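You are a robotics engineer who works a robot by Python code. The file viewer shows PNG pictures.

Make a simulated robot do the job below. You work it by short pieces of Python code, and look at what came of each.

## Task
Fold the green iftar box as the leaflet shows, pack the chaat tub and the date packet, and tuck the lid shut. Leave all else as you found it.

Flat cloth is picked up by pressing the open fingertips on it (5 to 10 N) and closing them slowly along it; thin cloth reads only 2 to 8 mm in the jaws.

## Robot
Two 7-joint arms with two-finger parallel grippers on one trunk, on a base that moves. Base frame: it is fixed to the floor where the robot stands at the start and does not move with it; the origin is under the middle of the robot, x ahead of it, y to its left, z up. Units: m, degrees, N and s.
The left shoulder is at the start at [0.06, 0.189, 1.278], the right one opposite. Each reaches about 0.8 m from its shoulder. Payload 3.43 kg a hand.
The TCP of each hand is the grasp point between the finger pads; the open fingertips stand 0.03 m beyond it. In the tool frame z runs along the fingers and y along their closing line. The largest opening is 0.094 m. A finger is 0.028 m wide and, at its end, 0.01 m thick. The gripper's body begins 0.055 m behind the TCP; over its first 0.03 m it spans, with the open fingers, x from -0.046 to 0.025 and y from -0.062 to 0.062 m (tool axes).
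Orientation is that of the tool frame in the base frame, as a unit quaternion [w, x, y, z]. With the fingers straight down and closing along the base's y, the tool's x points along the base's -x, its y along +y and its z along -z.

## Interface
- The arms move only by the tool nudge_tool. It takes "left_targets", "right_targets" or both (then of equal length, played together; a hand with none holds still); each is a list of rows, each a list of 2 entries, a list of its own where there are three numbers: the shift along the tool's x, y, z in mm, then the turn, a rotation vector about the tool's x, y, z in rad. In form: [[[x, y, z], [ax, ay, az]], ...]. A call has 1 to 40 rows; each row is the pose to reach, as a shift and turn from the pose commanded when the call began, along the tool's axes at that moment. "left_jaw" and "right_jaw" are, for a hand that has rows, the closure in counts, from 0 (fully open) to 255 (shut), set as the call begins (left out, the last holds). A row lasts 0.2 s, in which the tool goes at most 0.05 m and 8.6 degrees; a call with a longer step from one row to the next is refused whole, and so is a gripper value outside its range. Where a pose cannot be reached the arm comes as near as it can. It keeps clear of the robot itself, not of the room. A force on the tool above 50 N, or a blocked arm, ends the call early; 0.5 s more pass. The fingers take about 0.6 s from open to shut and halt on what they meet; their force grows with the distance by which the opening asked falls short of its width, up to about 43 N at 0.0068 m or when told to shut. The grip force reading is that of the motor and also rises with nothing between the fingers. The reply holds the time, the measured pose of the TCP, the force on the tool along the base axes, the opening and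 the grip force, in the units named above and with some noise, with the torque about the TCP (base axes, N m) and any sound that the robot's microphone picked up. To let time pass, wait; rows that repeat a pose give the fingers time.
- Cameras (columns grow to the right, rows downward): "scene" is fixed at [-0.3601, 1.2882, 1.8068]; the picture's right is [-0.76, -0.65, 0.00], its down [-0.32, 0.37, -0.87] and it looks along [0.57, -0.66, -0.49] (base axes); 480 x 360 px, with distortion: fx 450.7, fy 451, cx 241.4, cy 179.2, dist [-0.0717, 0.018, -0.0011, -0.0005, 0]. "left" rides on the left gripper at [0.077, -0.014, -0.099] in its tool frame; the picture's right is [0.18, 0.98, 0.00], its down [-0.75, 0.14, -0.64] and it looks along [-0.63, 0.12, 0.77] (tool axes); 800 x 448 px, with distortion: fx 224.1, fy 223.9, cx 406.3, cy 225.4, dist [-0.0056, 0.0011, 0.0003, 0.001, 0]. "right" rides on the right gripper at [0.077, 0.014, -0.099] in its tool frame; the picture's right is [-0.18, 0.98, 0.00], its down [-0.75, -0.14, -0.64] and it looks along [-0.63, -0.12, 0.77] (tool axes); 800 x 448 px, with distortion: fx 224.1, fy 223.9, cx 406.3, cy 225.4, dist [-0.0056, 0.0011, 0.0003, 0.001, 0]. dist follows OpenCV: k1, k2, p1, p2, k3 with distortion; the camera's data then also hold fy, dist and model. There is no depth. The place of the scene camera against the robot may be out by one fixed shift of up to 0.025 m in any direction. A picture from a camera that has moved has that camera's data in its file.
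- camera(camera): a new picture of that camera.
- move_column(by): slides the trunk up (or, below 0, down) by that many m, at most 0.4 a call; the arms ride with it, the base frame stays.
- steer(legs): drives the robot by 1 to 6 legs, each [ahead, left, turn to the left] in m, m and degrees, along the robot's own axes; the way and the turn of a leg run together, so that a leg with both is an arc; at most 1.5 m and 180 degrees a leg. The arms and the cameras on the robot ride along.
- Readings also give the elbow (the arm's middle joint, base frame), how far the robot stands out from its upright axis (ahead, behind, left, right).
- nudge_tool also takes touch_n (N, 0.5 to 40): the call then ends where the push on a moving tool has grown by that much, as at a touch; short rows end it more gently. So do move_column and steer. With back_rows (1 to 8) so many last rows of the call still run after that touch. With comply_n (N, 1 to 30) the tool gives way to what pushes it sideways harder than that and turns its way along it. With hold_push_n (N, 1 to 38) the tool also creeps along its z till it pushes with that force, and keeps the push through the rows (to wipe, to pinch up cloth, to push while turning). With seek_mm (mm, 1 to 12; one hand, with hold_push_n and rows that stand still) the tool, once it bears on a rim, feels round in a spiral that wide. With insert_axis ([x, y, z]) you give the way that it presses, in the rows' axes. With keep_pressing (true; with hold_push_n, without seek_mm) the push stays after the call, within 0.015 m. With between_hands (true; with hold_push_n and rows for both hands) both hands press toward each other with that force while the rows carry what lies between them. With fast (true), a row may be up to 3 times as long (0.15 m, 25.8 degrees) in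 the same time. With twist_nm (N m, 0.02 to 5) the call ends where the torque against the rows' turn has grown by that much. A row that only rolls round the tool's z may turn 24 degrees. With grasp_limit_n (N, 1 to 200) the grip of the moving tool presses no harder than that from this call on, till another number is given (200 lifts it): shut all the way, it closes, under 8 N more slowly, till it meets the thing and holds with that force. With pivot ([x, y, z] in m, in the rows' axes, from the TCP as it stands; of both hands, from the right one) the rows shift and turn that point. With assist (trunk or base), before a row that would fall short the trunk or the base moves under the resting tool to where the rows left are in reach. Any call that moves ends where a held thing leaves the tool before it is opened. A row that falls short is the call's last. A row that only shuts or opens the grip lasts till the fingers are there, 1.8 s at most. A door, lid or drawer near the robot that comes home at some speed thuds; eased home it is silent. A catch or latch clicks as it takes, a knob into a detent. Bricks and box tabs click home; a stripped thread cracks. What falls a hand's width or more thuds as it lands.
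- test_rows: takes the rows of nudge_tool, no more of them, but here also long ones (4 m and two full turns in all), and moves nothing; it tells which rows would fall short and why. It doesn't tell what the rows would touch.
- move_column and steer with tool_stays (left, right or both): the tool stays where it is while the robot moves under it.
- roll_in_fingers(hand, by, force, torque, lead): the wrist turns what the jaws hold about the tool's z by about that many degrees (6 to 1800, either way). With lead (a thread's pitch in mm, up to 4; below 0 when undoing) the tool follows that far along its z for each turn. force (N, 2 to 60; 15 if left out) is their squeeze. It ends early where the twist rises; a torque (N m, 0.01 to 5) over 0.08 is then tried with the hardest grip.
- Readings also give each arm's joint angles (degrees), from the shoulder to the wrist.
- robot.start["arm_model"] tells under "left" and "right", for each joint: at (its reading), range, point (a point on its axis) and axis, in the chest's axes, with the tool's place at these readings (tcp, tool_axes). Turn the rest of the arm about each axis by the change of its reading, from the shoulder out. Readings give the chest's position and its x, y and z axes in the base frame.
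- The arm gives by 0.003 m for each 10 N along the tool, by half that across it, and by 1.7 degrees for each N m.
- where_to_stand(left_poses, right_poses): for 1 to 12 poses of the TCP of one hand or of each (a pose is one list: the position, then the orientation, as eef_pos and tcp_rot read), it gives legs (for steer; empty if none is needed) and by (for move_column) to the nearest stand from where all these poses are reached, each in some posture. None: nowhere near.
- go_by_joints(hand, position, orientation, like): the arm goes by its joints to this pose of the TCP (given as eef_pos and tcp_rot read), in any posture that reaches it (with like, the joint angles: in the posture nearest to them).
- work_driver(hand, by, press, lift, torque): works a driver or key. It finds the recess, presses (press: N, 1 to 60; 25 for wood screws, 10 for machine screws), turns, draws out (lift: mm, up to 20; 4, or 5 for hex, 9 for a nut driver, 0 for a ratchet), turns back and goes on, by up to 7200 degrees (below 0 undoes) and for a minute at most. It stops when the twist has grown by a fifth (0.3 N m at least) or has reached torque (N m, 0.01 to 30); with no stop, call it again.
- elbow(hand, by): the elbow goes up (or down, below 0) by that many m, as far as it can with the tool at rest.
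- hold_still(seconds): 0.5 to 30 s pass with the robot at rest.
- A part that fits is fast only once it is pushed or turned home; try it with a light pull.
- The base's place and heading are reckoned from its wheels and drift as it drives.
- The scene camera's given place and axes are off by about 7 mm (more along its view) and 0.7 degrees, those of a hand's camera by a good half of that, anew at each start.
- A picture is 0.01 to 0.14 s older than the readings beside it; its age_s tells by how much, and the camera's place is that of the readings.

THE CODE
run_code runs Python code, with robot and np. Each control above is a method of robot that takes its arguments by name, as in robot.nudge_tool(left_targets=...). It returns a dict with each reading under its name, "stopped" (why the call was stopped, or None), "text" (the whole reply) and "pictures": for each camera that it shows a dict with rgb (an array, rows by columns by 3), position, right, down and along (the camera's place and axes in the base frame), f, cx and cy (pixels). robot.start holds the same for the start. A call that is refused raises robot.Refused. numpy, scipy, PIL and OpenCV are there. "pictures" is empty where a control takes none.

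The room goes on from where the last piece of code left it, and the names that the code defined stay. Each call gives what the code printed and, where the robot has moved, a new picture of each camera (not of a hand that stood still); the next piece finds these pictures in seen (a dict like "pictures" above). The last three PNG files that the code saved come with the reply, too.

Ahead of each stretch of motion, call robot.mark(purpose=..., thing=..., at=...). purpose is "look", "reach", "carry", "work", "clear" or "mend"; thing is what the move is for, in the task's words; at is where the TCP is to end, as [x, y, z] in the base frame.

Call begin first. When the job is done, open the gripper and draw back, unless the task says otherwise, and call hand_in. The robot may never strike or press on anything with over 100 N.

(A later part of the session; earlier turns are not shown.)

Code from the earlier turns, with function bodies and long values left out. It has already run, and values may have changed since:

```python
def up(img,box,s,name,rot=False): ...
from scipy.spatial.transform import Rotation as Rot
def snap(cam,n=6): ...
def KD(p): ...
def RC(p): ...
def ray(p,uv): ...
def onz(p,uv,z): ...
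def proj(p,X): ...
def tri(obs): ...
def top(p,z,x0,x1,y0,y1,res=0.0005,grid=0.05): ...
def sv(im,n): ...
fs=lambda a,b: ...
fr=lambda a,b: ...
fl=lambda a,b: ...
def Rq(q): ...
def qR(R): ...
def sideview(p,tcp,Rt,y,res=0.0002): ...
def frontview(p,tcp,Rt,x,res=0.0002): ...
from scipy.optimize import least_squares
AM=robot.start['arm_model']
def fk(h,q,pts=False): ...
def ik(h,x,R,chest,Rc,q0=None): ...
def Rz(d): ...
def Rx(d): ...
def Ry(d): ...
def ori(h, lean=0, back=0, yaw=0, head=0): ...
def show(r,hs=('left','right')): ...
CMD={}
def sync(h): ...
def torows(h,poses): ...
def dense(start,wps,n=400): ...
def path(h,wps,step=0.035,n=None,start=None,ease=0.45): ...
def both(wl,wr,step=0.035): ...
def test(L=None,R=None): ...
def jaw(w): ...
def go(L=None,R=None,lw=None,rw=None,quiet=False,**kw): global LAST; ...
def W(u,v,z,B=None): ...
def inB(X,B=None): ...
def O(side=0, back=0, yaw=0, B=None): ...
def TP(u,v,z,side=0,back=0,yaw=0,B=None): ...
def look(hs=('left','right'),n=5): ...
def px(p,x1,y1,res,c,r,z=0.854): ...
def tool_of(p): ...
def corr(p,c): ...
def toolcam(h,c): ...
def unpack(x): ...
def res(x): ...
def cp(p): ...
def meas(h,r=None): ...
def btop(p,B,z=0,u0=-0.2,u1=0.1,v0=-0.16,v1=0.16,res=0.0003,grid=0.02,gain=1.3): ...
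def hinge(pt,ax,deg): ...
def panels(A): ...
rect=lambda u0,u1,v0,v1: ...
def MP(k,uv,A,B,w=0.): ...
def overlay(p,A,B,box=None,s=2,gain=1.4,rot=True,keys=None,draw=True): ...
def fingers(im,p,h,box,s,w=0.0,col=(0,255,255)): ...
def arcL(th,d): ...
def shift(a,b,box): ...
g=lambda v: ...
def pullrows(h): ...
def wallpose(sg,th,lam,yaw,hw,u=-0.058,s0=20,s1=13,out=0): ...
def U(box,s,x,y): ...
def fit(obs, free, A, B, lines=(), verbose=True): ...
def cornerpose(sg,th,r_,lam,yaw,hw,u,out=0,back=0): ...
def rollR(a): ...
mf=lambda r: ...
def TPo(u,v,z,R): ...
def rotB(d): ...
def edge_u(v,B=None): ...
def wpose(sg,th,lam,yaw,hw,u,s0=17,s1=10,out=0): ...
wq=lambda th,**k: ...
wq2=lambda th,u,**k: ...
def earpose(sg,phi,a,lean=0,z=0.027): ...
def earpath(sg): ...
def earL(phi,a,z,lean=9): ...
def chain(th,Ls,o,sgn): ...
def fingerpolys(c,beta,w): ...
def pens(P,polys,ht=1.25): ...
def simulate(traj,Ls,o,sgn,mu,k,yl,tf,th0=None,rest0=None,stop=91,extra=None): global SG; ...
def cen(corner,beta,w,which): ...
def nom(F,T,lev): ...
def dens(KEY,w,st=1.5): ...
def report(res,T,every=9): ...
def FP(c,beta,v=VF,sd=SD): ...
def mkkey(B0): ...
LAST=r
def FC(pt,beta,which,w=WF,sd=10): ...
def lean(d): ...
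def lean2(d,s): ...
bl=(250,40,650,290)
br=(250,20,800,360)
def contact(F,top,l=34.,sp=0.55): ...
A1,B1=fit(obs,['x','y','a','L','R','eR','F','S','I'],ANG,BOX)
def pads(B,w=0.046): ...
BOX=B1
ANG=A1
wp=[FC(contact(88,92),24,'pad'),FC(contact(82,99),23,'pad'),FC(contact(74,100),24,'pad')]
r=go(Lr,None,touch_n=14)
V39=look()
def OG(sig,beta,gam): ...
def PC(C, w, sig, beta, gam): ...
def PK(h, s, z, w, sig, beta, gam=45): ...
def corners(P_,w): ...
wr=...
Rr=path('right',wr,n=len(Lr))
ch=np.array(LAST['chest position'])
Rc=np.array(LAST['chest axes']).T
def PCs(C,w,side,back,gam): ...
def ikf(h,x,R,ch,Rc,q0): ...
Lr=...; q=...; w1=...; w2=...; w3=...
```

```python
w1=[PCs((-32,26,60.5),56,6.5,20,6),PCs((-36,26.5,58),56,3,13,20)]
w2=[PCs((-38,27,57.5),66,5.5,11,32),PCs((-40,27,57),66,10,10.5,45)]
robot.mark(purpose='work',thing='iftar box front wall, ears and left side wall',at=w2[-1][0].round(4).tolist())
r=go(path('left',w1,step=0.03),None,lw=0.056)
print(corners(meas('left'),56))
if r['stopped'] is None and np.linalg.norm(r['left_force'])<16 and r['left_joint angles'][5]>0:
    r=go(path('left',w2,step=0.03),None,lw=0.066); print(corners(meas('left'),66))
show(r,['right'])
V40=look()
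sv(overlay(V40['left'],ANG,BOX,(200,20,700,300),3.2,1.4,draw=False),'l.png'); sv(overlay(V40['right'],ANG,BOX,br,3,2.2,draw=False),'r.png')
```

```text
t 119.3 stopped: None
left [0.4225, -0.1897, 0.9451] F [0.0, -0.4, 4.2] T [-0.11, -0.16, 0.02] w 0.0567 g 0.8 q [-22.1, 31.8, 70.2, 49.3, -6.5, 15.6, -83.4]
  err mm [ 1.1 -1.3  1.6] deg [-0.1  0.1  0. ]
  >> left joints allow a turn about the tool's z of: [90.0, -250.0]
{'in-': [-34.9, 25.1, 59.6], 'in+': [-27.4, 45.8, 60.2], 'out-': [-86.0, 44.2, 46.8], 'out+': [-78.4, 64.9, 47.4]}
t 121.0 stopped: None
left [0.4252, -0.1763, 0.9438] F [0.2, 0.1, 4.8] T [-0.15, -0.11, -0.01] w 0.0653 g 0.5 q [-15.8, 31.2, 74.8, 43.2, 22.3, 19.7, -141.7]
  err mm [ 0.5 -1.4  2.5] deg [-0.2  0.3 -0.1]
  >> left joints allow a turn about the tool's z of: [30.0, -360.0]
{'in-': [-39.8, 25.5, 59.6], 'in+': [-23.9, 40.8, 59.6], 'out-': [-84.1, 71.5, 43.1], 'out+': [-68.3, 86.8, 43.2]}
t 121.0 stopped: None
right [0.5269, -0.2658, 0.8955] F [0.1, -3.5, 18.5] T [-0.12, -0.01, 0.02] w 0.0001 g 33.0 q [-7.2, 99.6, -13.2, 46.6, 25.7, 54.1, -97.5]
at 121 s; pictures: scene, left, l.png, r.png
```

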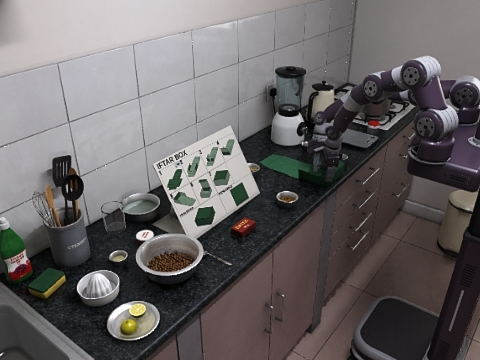

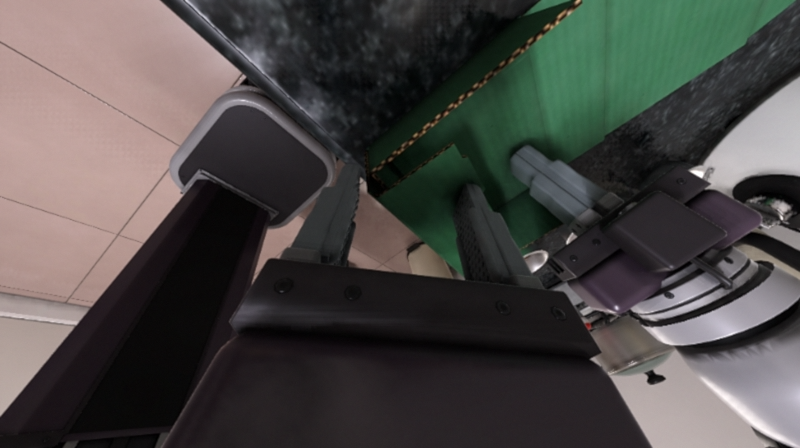

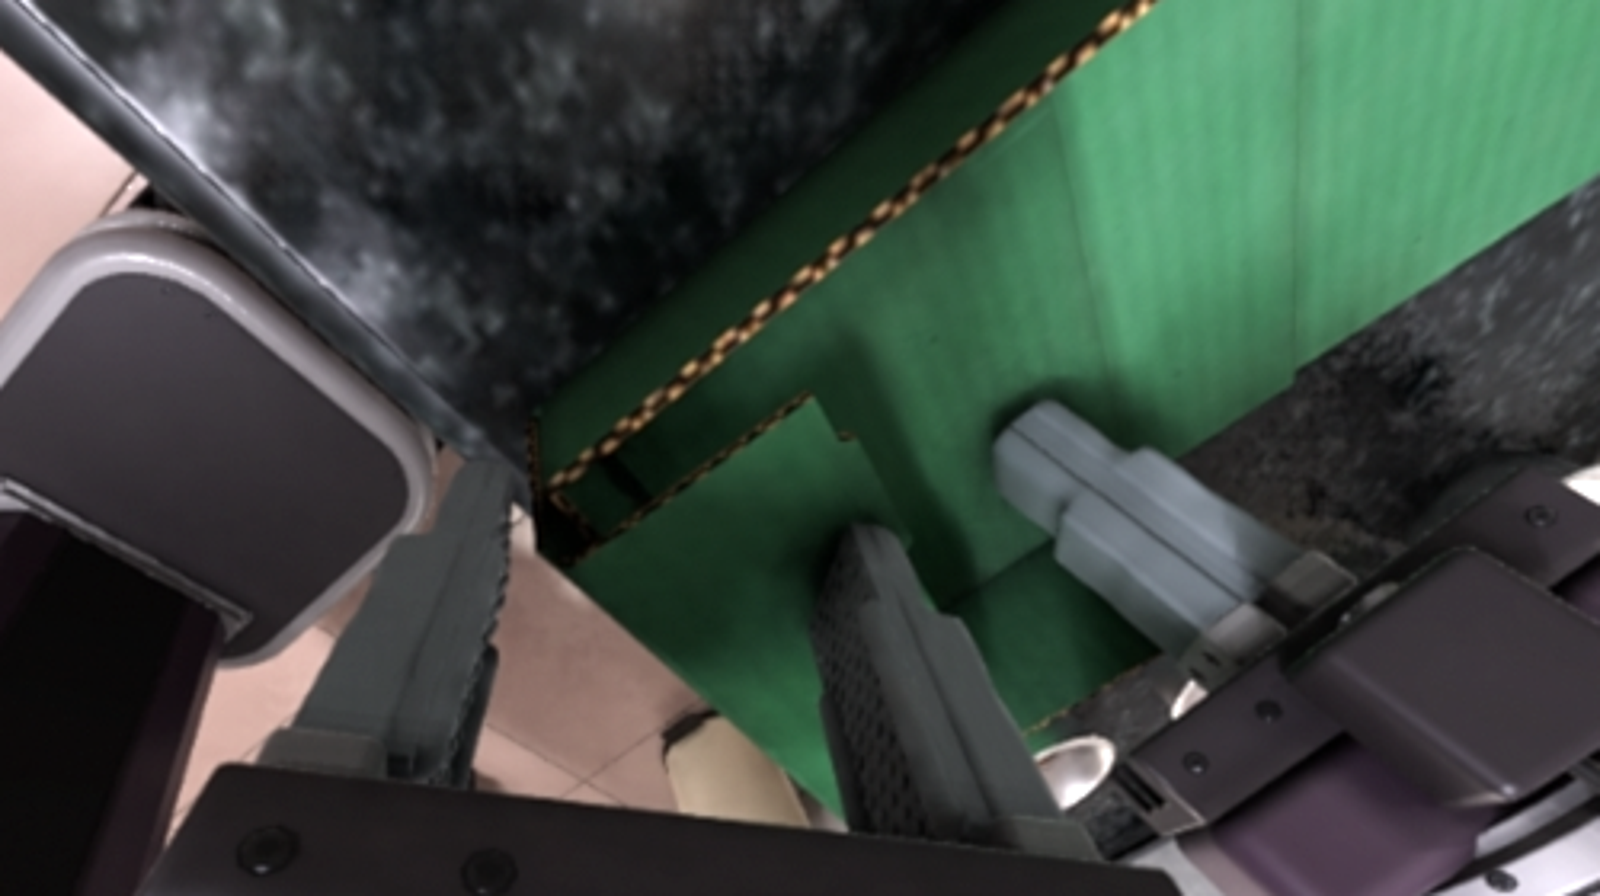

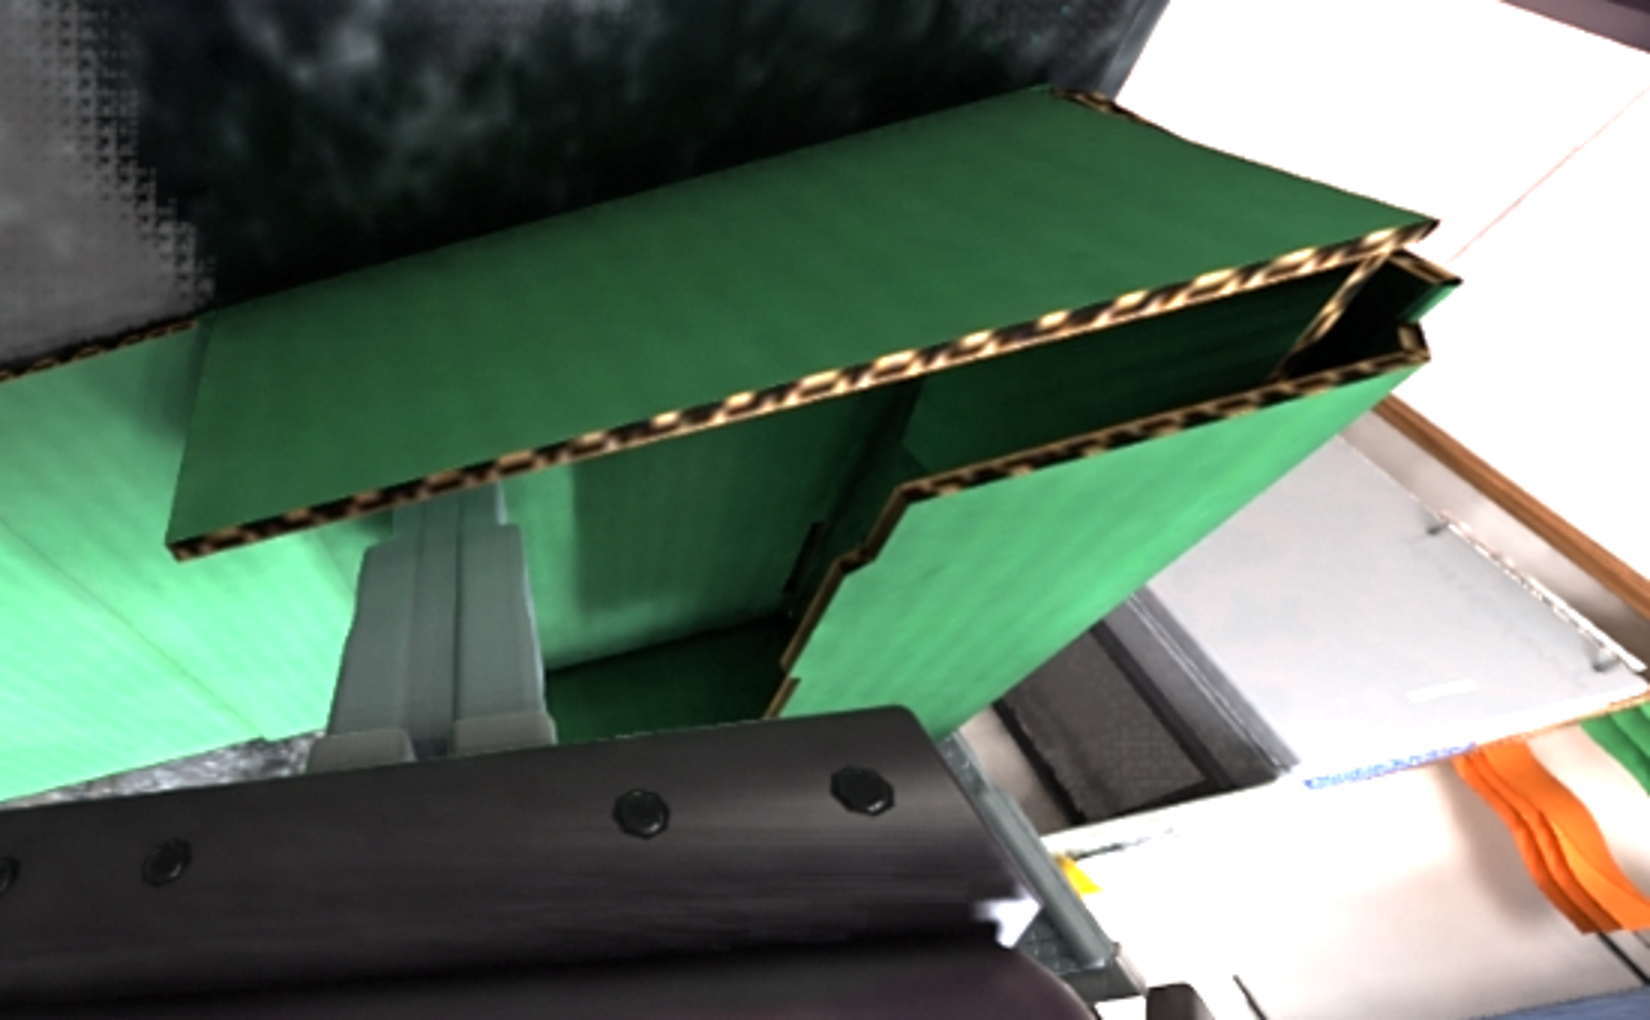

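```python
V=V40; bl2=(200,20,700,300)
obs=[(V['left'],'L',(-63,132,-1.25),U(bl2,3.2,553,487)),
     (V['left'],'I',(-180.3,71,-1.25),U(bl2,3.2,810,396)),(V['left'],'F',(-120.5,77.7,-1.25),U(bl2,3.2,540,545)),
     (V['right'],'R',(64.3,-132,-1.25),U(br,3,172,552)),(V['right'],'R',(-63,-132,-1.25),U(br,3,1434,229)),
     (V['right'],'eR',(-122.7,-80,0),U(br,3,903,441)),(V['right'],'I',(-180.3,-71,-1.25),U(br,3,902,493)),
     (V['right'],'F',(-120.5,-77.7,-1.25),U(br,3,1455,280)),(V['right'],'I',(-127.5,-73.7,-1.25),U(br,3,1422,350)),
     (V['left'],'B',(122.5,-76.7,0),U(bl2,3.2,1293,388))]
lines=[(V['left'],'L',(-63,132,-1.25),(64.3,132,-1.25),U(bl2,3.2,1145,3))]
A1,B1=fit(obs,['x','y','a','L','R','eR','F','S','I'],ANG,BOX,lines)
sv(overlay(V['left'],A1,B1,bl2,3.2,1.8),'l.png')
wr=[TP(0.037,-0.036,0.035,-20,-5,90),TP(0.034,-0.052,0.07,-20,-2,90),TP(0.022,-0.082,0.083,-20,2,90),TP(-0.01,-0.108,0.072,-17,6,90),TP(-0.036,-0.110,0.048,-12,8,90),TP(-0.042,-0.102,0.04,-10,8,90),TP(-0.042,-0.091,0.04,-10,8,90)]
Rr=path('right',wr,step=0.035); print(len(Rr)); test(None,Rr)
for p_,R_ in Rr: print([(inB(p_+R_@np.array([x,0.01,z]))*1000).round(0).tolist() for x,z in ((0.013,0.03),(-0.013,0.03),(-0.013,0.015))],(inB(p_+R_@np.array([0.0,0.05,-0.055]))*1000).round(0))
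```

```text
{'x': 487.4, 'y': -235.8, 'a': 2.0, 'L': 82.5, 'R': 81.2, 'eR': 91.6, 'F': 83.6, 'S': 36.6, 'I': 58.9} res [-0.6  0.6  0.1 -3.3 -1.4 -2.7  0.2 -0.9 -0.1 -0.1 -0.2 -1.6  6.4 -0.5
 -4.4 -3.  -0.4 -1.   0.9 -3.   0. ]
8
every row is in reach
[[26.0, -41.0, 17.0], [27.0, -17.0, 26.0], [28.0, -22.0, 40.0]] [ -5. -58. 105.]
[[27.0, -52.0, 40.0], [27.0, -27.0, 49.0], [28.0, -33.0, 63.0]] [ -7. -69. 127.]
[[24.0, -65.0, 67.0], [24.0, -41.0, 75.0], [24.0, -46.0, 90.0]] [-14. -82. 152.]
[[13.0, -92.0, 78.0], [13.0, -68.0, 87.0], [13.0, -73.0, 101.0]] [ -29. -109.  161.]
[[-8.0, -116.0, 72.0], [-9.0, -91.0, 80.0], [-10.0, -95.0, 95.0]] [ -55. -129.  154.]
[[-32.0, -122.0, 58.0], [-33.0, -96.0, 64.0], [-35.0, -100.0, 79.0]] [ -82. -131.  138.]
[[-49.0, -121.0, 40.0], [-50.0, -95.0, 45.0], [-52.0, -98.0, 59.0]] [-101. -124.  119.]
[[-52.0, -104.0, 36.0], [-52.0, -78.0, 41.0], [-54.0, -81.0, 55.0]] [-103. -106.  116.]
at 121 s; pictures: scene, l.png
```

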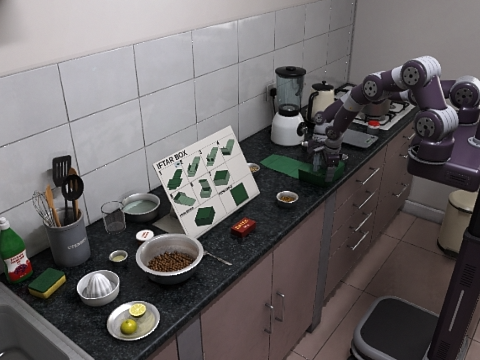

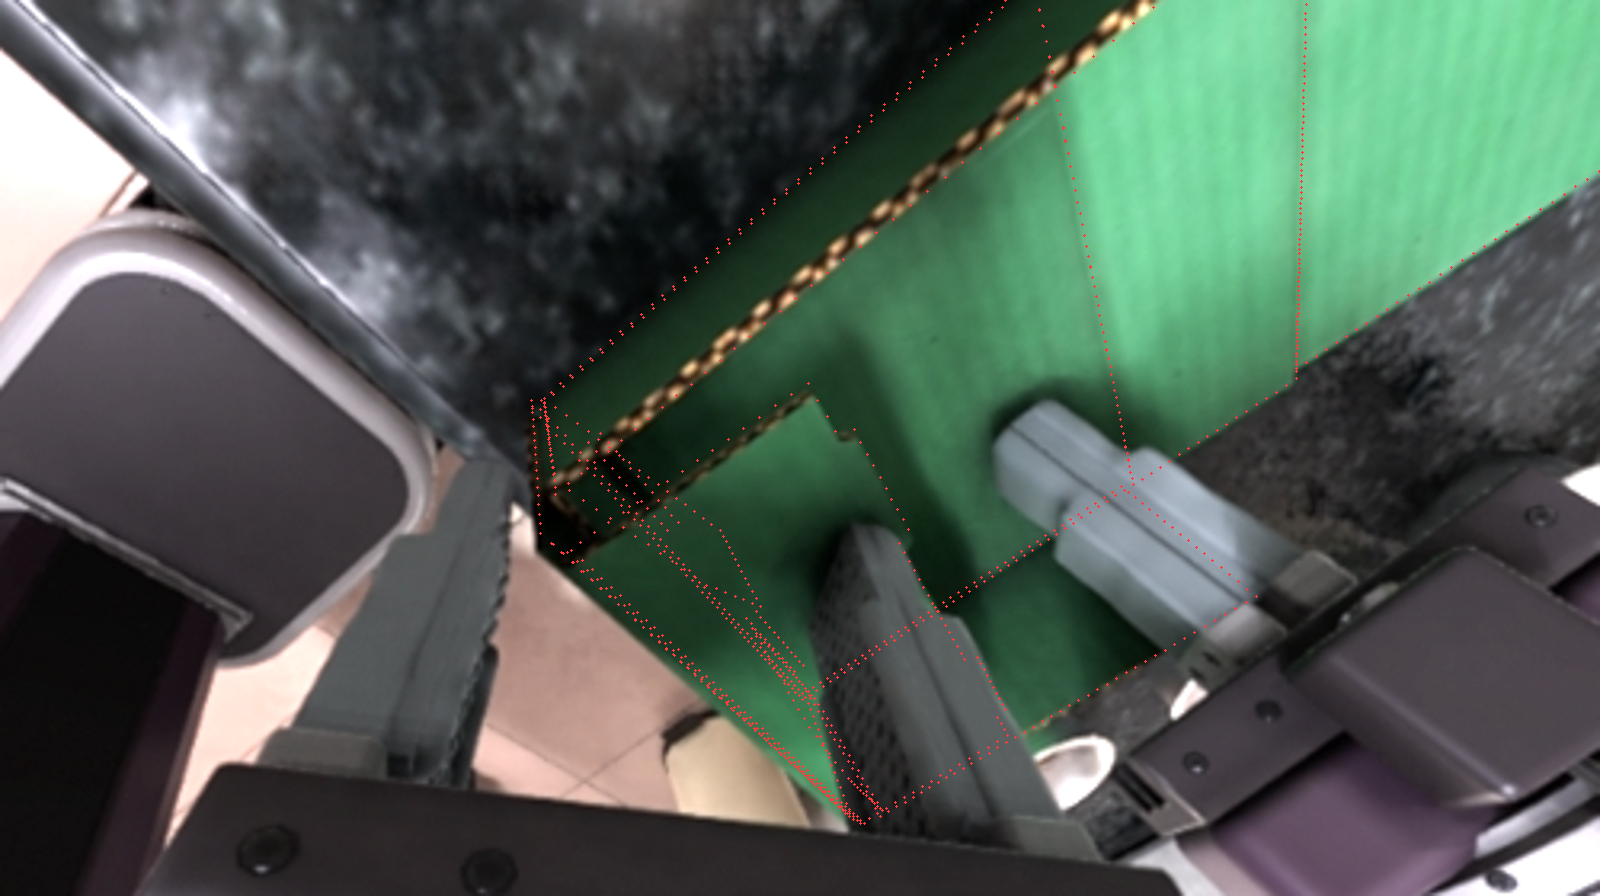

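```python
BOX=B1; ANG=A1
t,R=meas('right'); CMD['right']=(t+R[:,2]*0.005,R)
wr=[TP(0.038,-0.036,0.035,-20,-5,90),TP(0.036,-0.052,0.07,-20,-2,90),TP(0.024,-0.082,0.085,-19,2,90),TP(-0.01,-0.110,0.074,-15,6,90),TP(-0.036,-0.112,0.05,-10,8,90),TP(-0.044,-0.104,0.041,-8,8,90)]
Rr=path('right',wr,step=0.035)
robot.mark(purpose='reach',thing='iftar box right side wall',at=Rr[-1][0].round(4).tolist())
r=go(None,Rr); show(r,['left'])
V41=look()
sv(overlay(V41['left'],ANG,BOX,bl2,3.2,1.6),'l.png'); sv(fingers(overlay(V41['right'],ANG,BOX,(150,40,650,320),3.2,1.6),V41['right'],'right',np.array((150,40,650,320)),3.2),'r.png')
```

```text
t 123.1 stopped: None
right [0.4412, -0.3465, 0.9293] F [-0.1, -0.7, 0.0] T [-0.01, 0.0, 0.01] w 0.0001 g 32.8 q [-4.9, 62.1, 9.6, 96.1, 62.3, 8.2, -145.8]
  err mm [-2.5 -1.  -3.3] deg [ 0.2  0.6 -0.2]
  >> right joints allow a turn about the tool's z of: [330.0, -70.0]
t 123.1 stopped: None
left [0.4254, -0.1748, 0.943] F [0.9, 0.2, 4.7] T [-0.15, -0.03, 0.01] w 0.0653 g 0.5 q [-15.9, 31.0, 74.9, 43.3, 22.2, 19.6, -141.6]
at 123 s; pictures: scene, right, l.png, r.png
```

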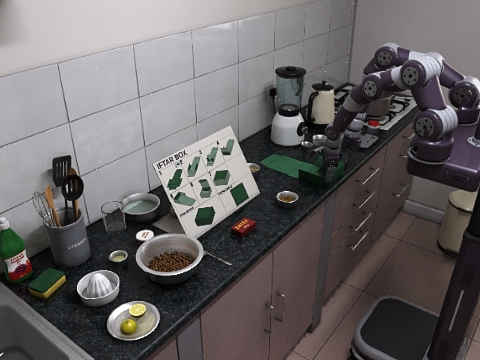

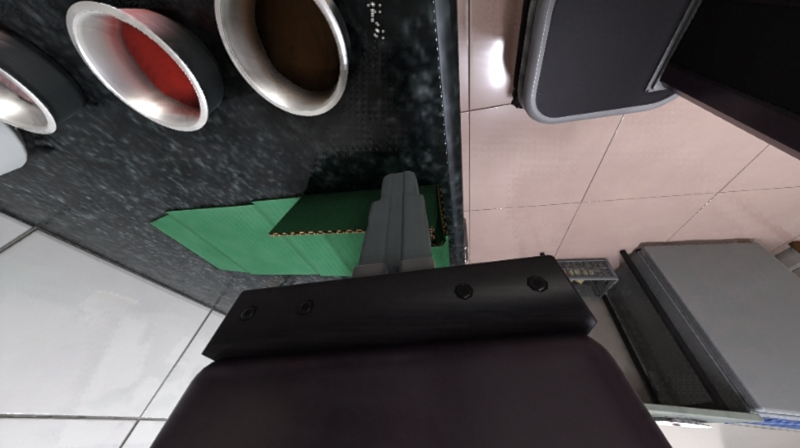

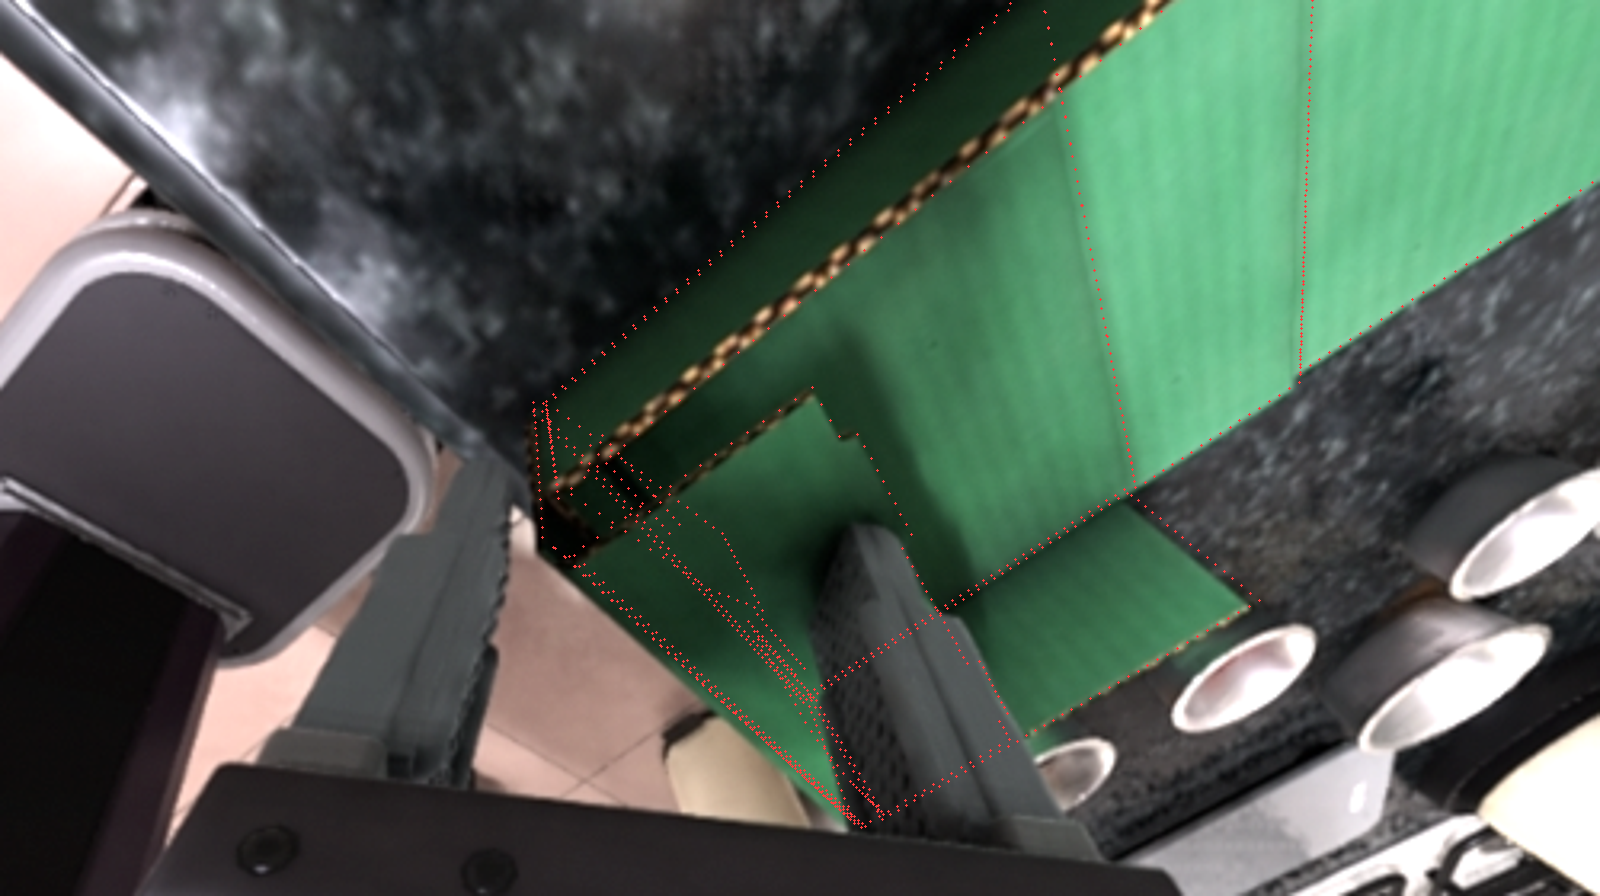

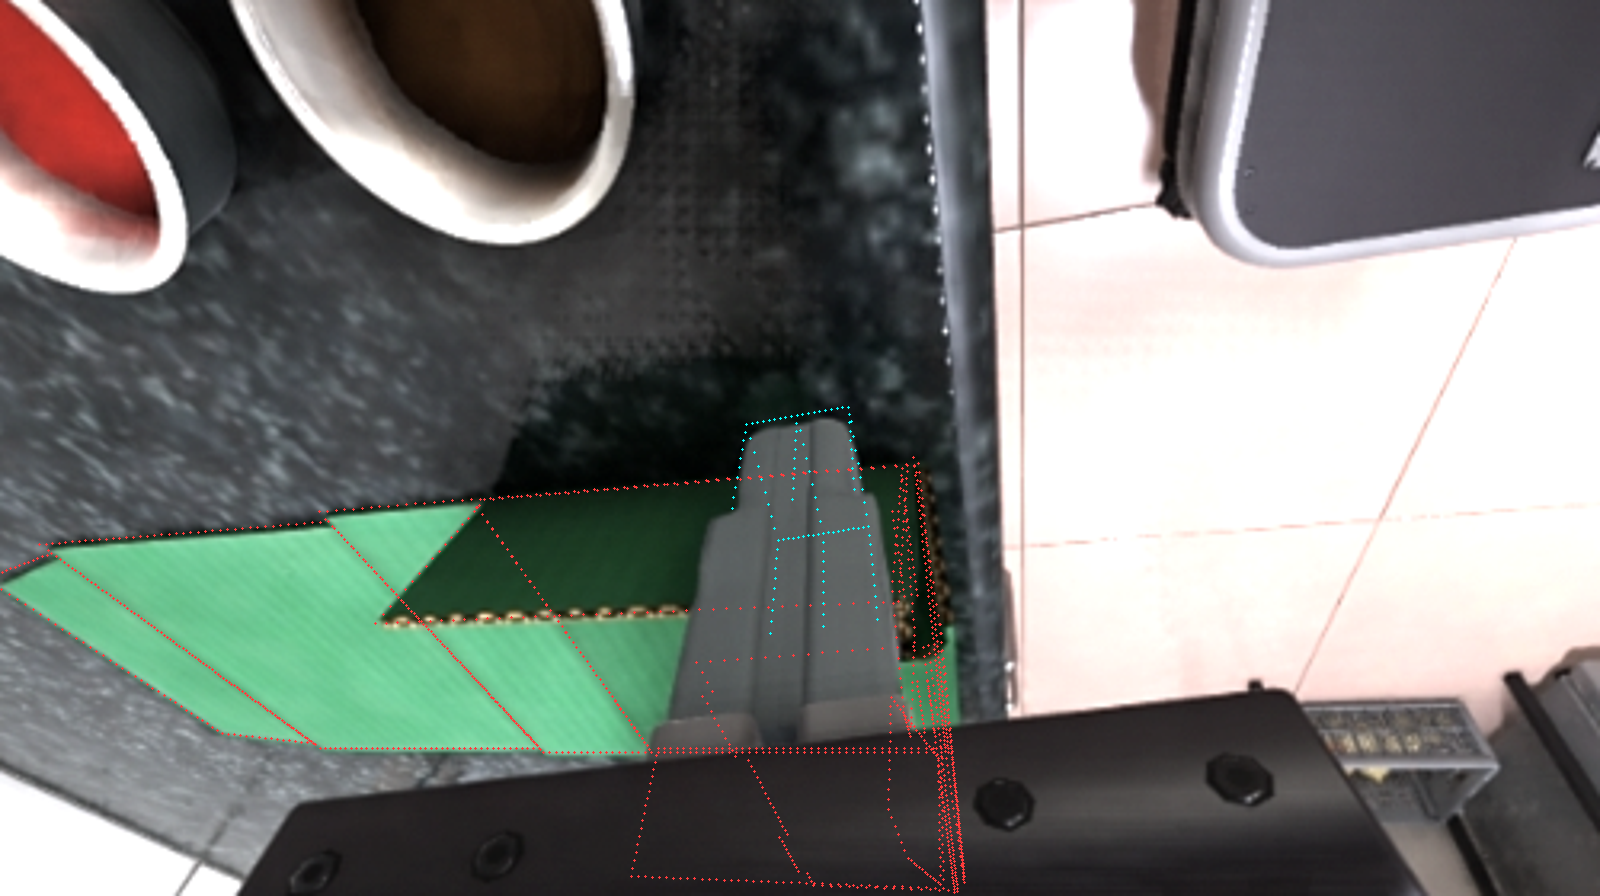

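```python
sync('right'); t,R=meas('left'); CMD['left']=(t-np.array([0,0,0.0013]),R)
t,R=CMD['right']; tip=inB(t+R[:,2]*0.03); print(tip)
tgt=(t+Rz(BOX['a'])@np.array([0,-0.0905-tip[1],0.001]),R)
Rr=path('right',[tgt],n=3,ease=0.2)
wl=[PK(3,0,42.5,65.3,0,14),PK(-0.7,0,42,65.3,0,13),PK(-0.7,0,38,65.3,0,8),PK(-0.7,0,32,65.3,0,2)]
Lr=[CMD['left']]+path('left',wl,n=8,ease=0.2)
Rr=Rr+[Rr[-1]]*(len(Lr)-len(Rr))
for p_ in Lr: print(corners(p_,65.3))
robot.mark(purpose='work',thing='iftar box inner wall',at=Lr[-1][0].round(4).tolist())
r=go(Lr,Rr,touch_n=14); print(corners(meas('left'),65.3))
V42=look(); br2=(150,40,650,320)
sv(overlay(V42['left'],ANG,BOX,bl2,3.2,1.6,draw=False),'l.png'); sv(overlay(V42['right'],ANG,BOX,br2,3.2,1.6,draw=False),'r.png')
```

```text
[-0.04679213 -0.10479755  0.03765374]
{'in-': [-39.9, 25.5, 57.1], 'in+': [-24.1, 40.9, 57.1], 'out-': [-83.9, 70.9, 40.9], 'out+': [-68.2, 86.3, 40.9]}
{'in-': [-31.8, 27.1, 58.2], 'in+': [-16.2, 42.7, 58.2], 'out-': [-76.6, 71.9, 42.5], 'out+': [-61.1, 87.5, 42.5]}
{'in-': [-29.1, 24.0, 55.3], 'in+': [-13.6, 39.6, 55.3], 'out-': [-74.3, 69.2, 41.5], 'out+': [-58.7, 84.7, 41.5]}
{'in-': [-28.8, 23.7, 52.0], 'in+': [-13.3, 39.3, 52.0], 'out-': [-74.2, 69.1, 40.1], 'out+': [-58.7, 84.7, 40.1]}
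{'in-': [-28.8, 23.7, 48.4], 'in+': [-13.3, 39.3, 48.4], 'out-': [-74.5, 69.4, 38.6], 'out+': [-58.9, 84.9, 38.6]}
{'in-': [-28.7, 23.6, 44.7], 'in+': [-13.1, 39.1, 44.7], 'out-': [-74.5, 69.4, 36.9], 'out+': [-59.0, 85.0, 36.9]}
{'in-': [-28.5, 23.4, 41.0], 'in+': [-13.0, 39.0, 41.0], 'out-': [-74.5, 69.4, 35.2], 'out+': [-59.0, 85.0, 35.2]}
{'in-': [-28.4, 23.3, 37.5], 'in+': [-12.9, 38.9, 37.5], 'out-': [-74.5, 69.4, 33.6], 'out+': [-59.0, 85.0, 33.6]}
{'in-': [-28.4, 23.3, 34.3], 'in+': [-12.8, 38.8, 34.3], 'out-': [-74.5, 69.4, 32.0], 'out+': [-59.0, 85.0, 32.0]}
t 125.5 stopped: None
left [0.4409, -0.1803, 0.9299] F [0.3, 0.6, 8.8] T [-0.23, -0.12, 0.04] w 0.0661 g 1.9 q [-18.8, 46.2, 58.3, 39.7, 2.1, 33.6, -118.9]
right [0.4397, -0.332, 0.93] F [-0.1, 0.0, 0.3] T [-0.03, -0.02, 0.02] w 0.0001 g 33.5 q [-6.9, 62.8, 8.1, 96.7, 61.0, 8.0, -142.5]
  err mm [0.9 1.5 2.8] deg [-0.4 -0.2  0.3]
  err mm [-1.1  0.3 -1.3] deg [0. 0. 0.]
  >> left joints allow a turn about the tool's z of: [50.0, -290.0]
  >> right joints allow a turn about the tool's z of: [320.0, -70.0]
{'in-': [-27.1, 24.7, 36.9], 'in+': [-11.6, 40.3, 36.8], 'out-': [-73.5, 70.5, 34.1], 'out+': [-58.0, 86.2, 34.1]}
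at 126 s; pictures: scene, right, left, l.png, r.png
```

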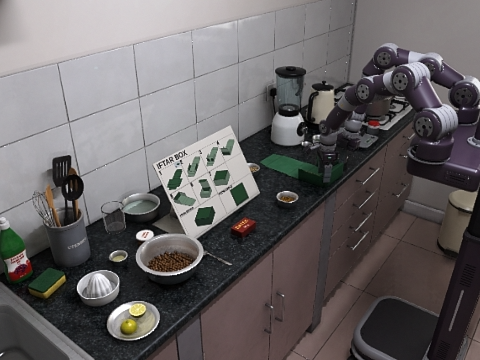

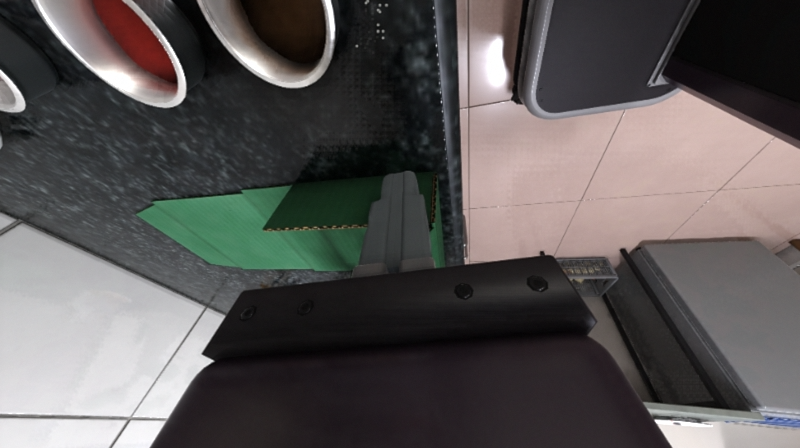

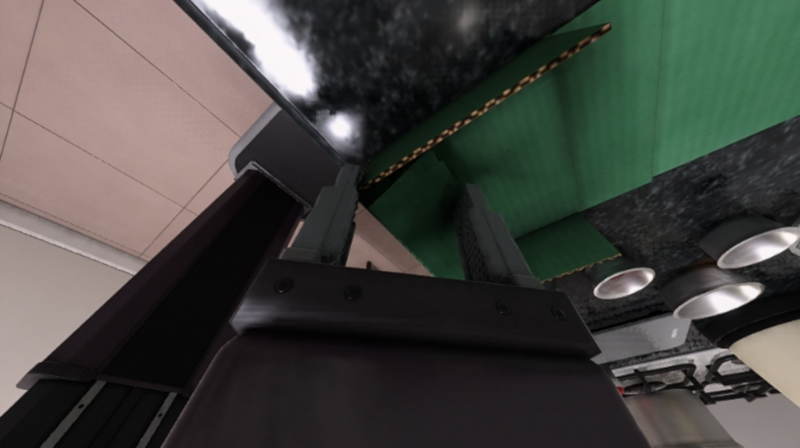

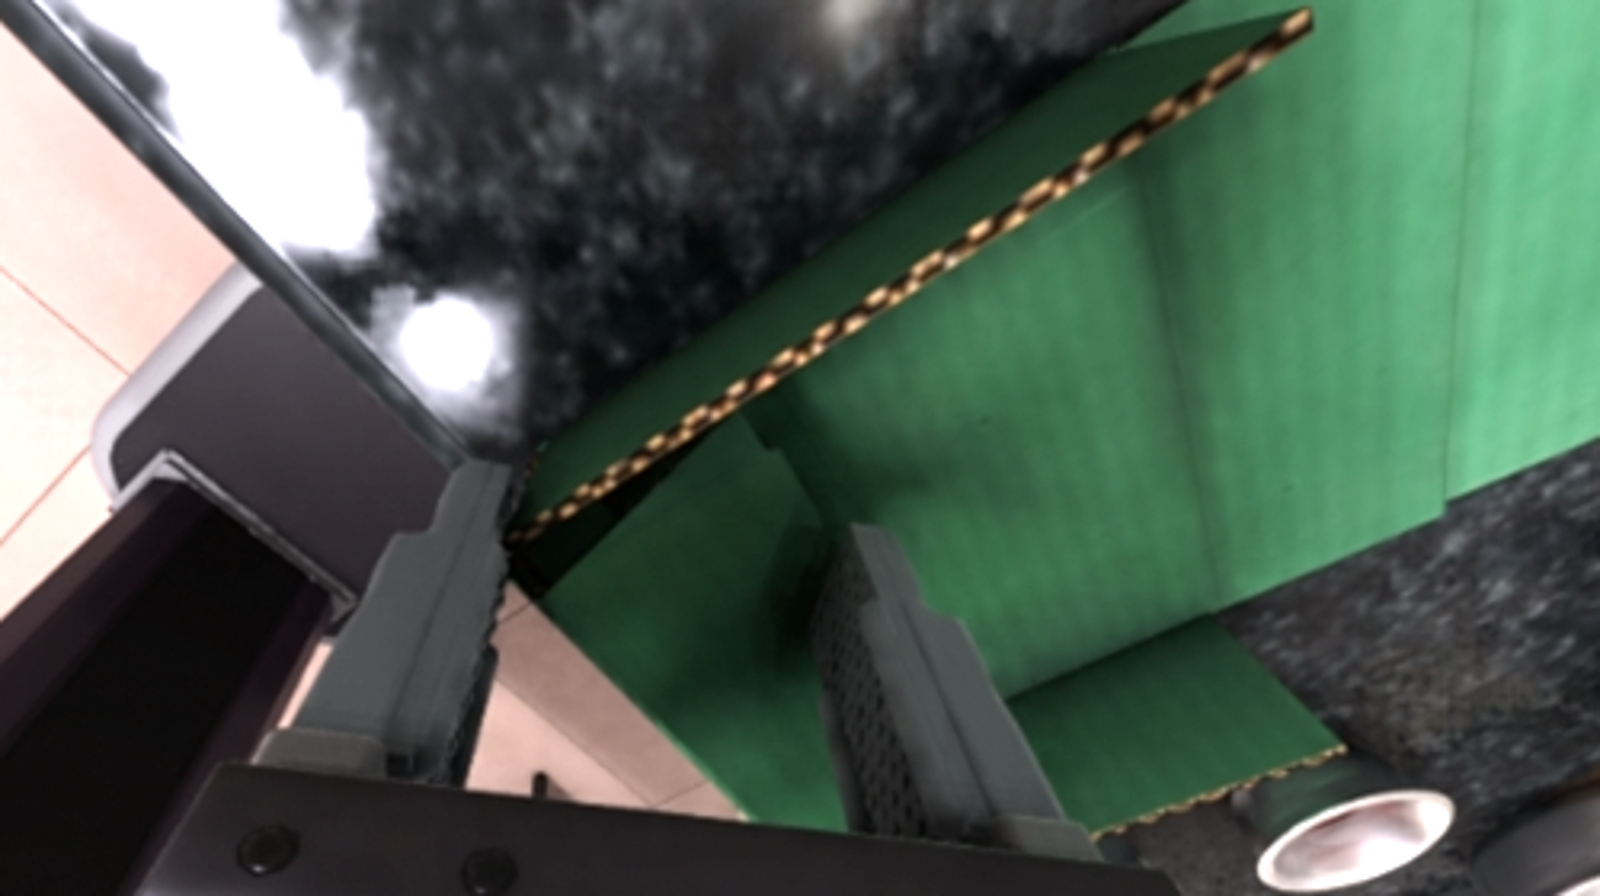

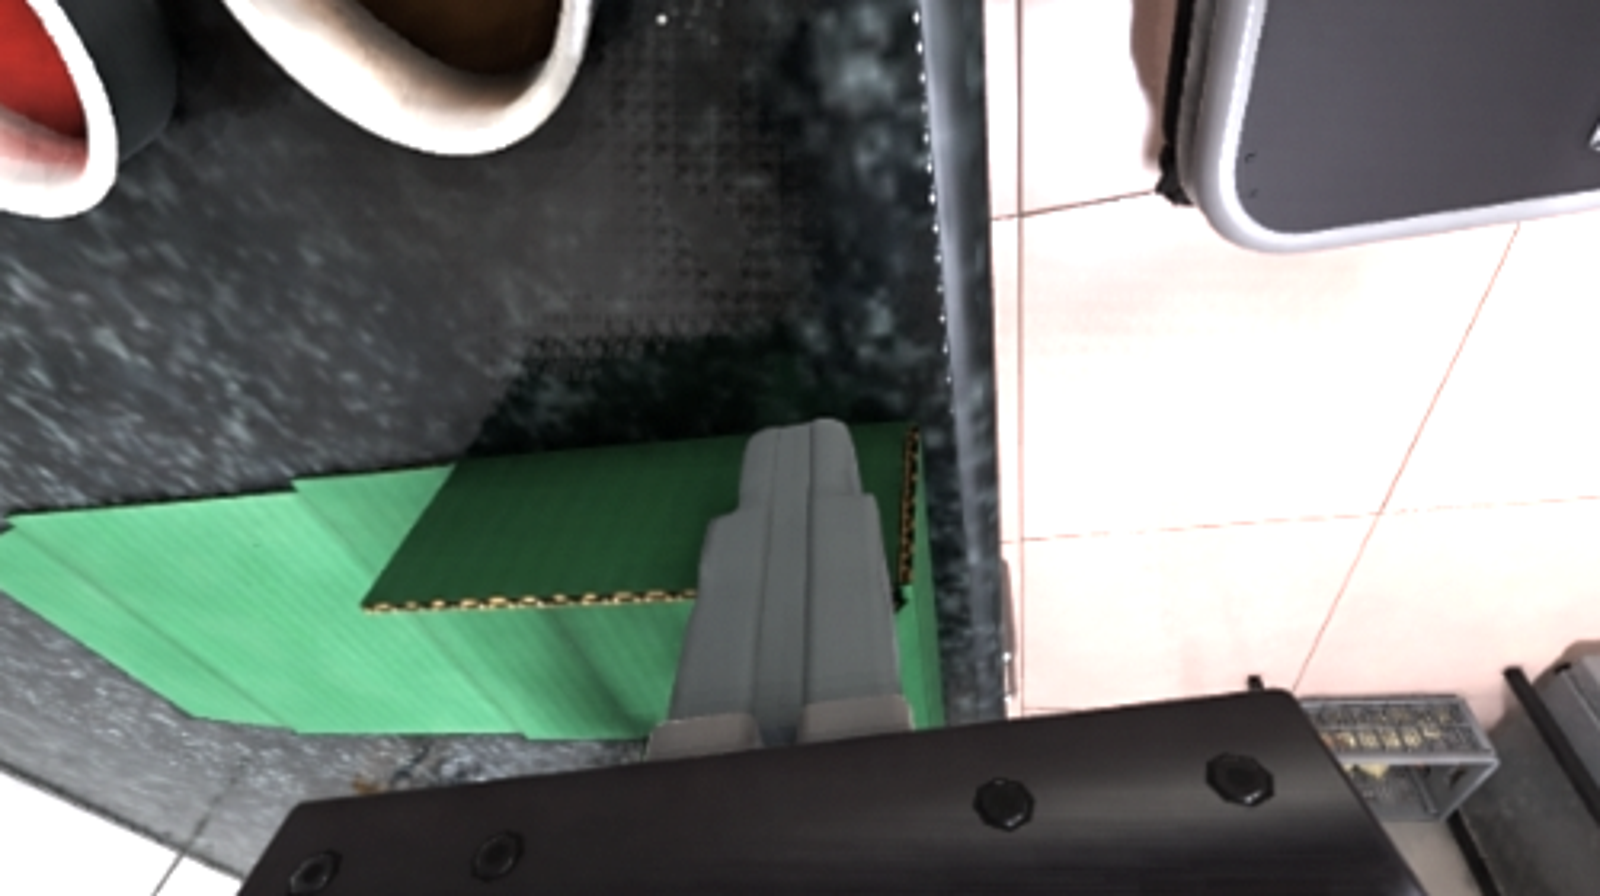

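```python
V=V42
obs=[(V['left'],'L',(-63,132,-1.25),U(bl2,3.2,508,541)),(V['left'],'L',(64.3,132,-1.25),U(bl2,3.2,1312,15)),
     (V['left'],'I',(-180.3,59,-2.5),U(bl2,3.2,764,447)),(V['left'],'I',(-127.5,73.7,-2.5),U(bl2,3.2,540,598)),
     (V['left'],'R',(64.3,-132,-1.25),U(bl2,3.2,1347,748)),(V['left'],'B',(122.5,-76.7,0),U(bl2,3.2,1445,514)),(V['left'],'base',(64.3,-75.25,0),U(bl2,3.2,1215,614)),
     (V['right'],'R',(64.3,-132,-1.25),U(br2,3.2,362,608)),(V['right'],'F',(-120.5,-77.7,-1.25),U(br2,3.2,905,584)),(V['right'],'F',(-66,-77.7,-1.25),U(br2,3.2,913,428)),
     (V['right'],'B',(122.5,-76.7,0),U(br2,3.2,294,481)),(V['right'],'D',(246,-72.5,0),U(br2,3.2,7,517)),(V['right'],'B',(122.5,76.7,-1),U(br2,3.2,526,738))]
A1,B1=fit(obs,['x','y','a','L','R','F','S','I'],ANG,BOX)
sv(fingers(overlay(V['left'],A1,B1,(280,110,530,260),6.4,2.5),V['left'],'left',np.array((280,110,530,260)),6.4,0.066),'l.png');sv(overlay(V['left'],A1,B1,(280,110,530,260),6.4,3.5,draw=False),'l2.png')
B0=BOX; BOX=B1; print(corners(meas('left'),66)); t,R=meas('right'); print([(inB(t+R@np.array([-0.0132,0.0,z]))*1000).round(1) for z in (0.03,0.015)]); BOX=B0
```

```text
{'x': 486.5, 'y': -234.1, 'a': 1.8, 'L': 86.3, 'R': 89.6, 'F': 91.5, 'S': 27.6, 'I': 94.5} res [-3.7  3.9  0.5 -0.1  0.  -0.1 -4.  -2.1  0.1 -0.9 -0.8 -2.2 -2.5 -2.8
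 -1.5  0.3 -0.3 -1.8  0.6 -3.6 -1.9 -0.5 -2.5 -0.3  1.  -0.6]
{'in-': [-26.7, 22.1, 36.3], 'in+': [-11.3, 37.8, 36.3], 'out-': [-73.8, 68.1, 33.6], 'out+': [-58.5, 83.9, 33.5]}
[array([-46.7, -79.1,  39.3]), array([-48.6, -81.3,  54. ])]
at 126 s; pictures: l.png, l2.png
```

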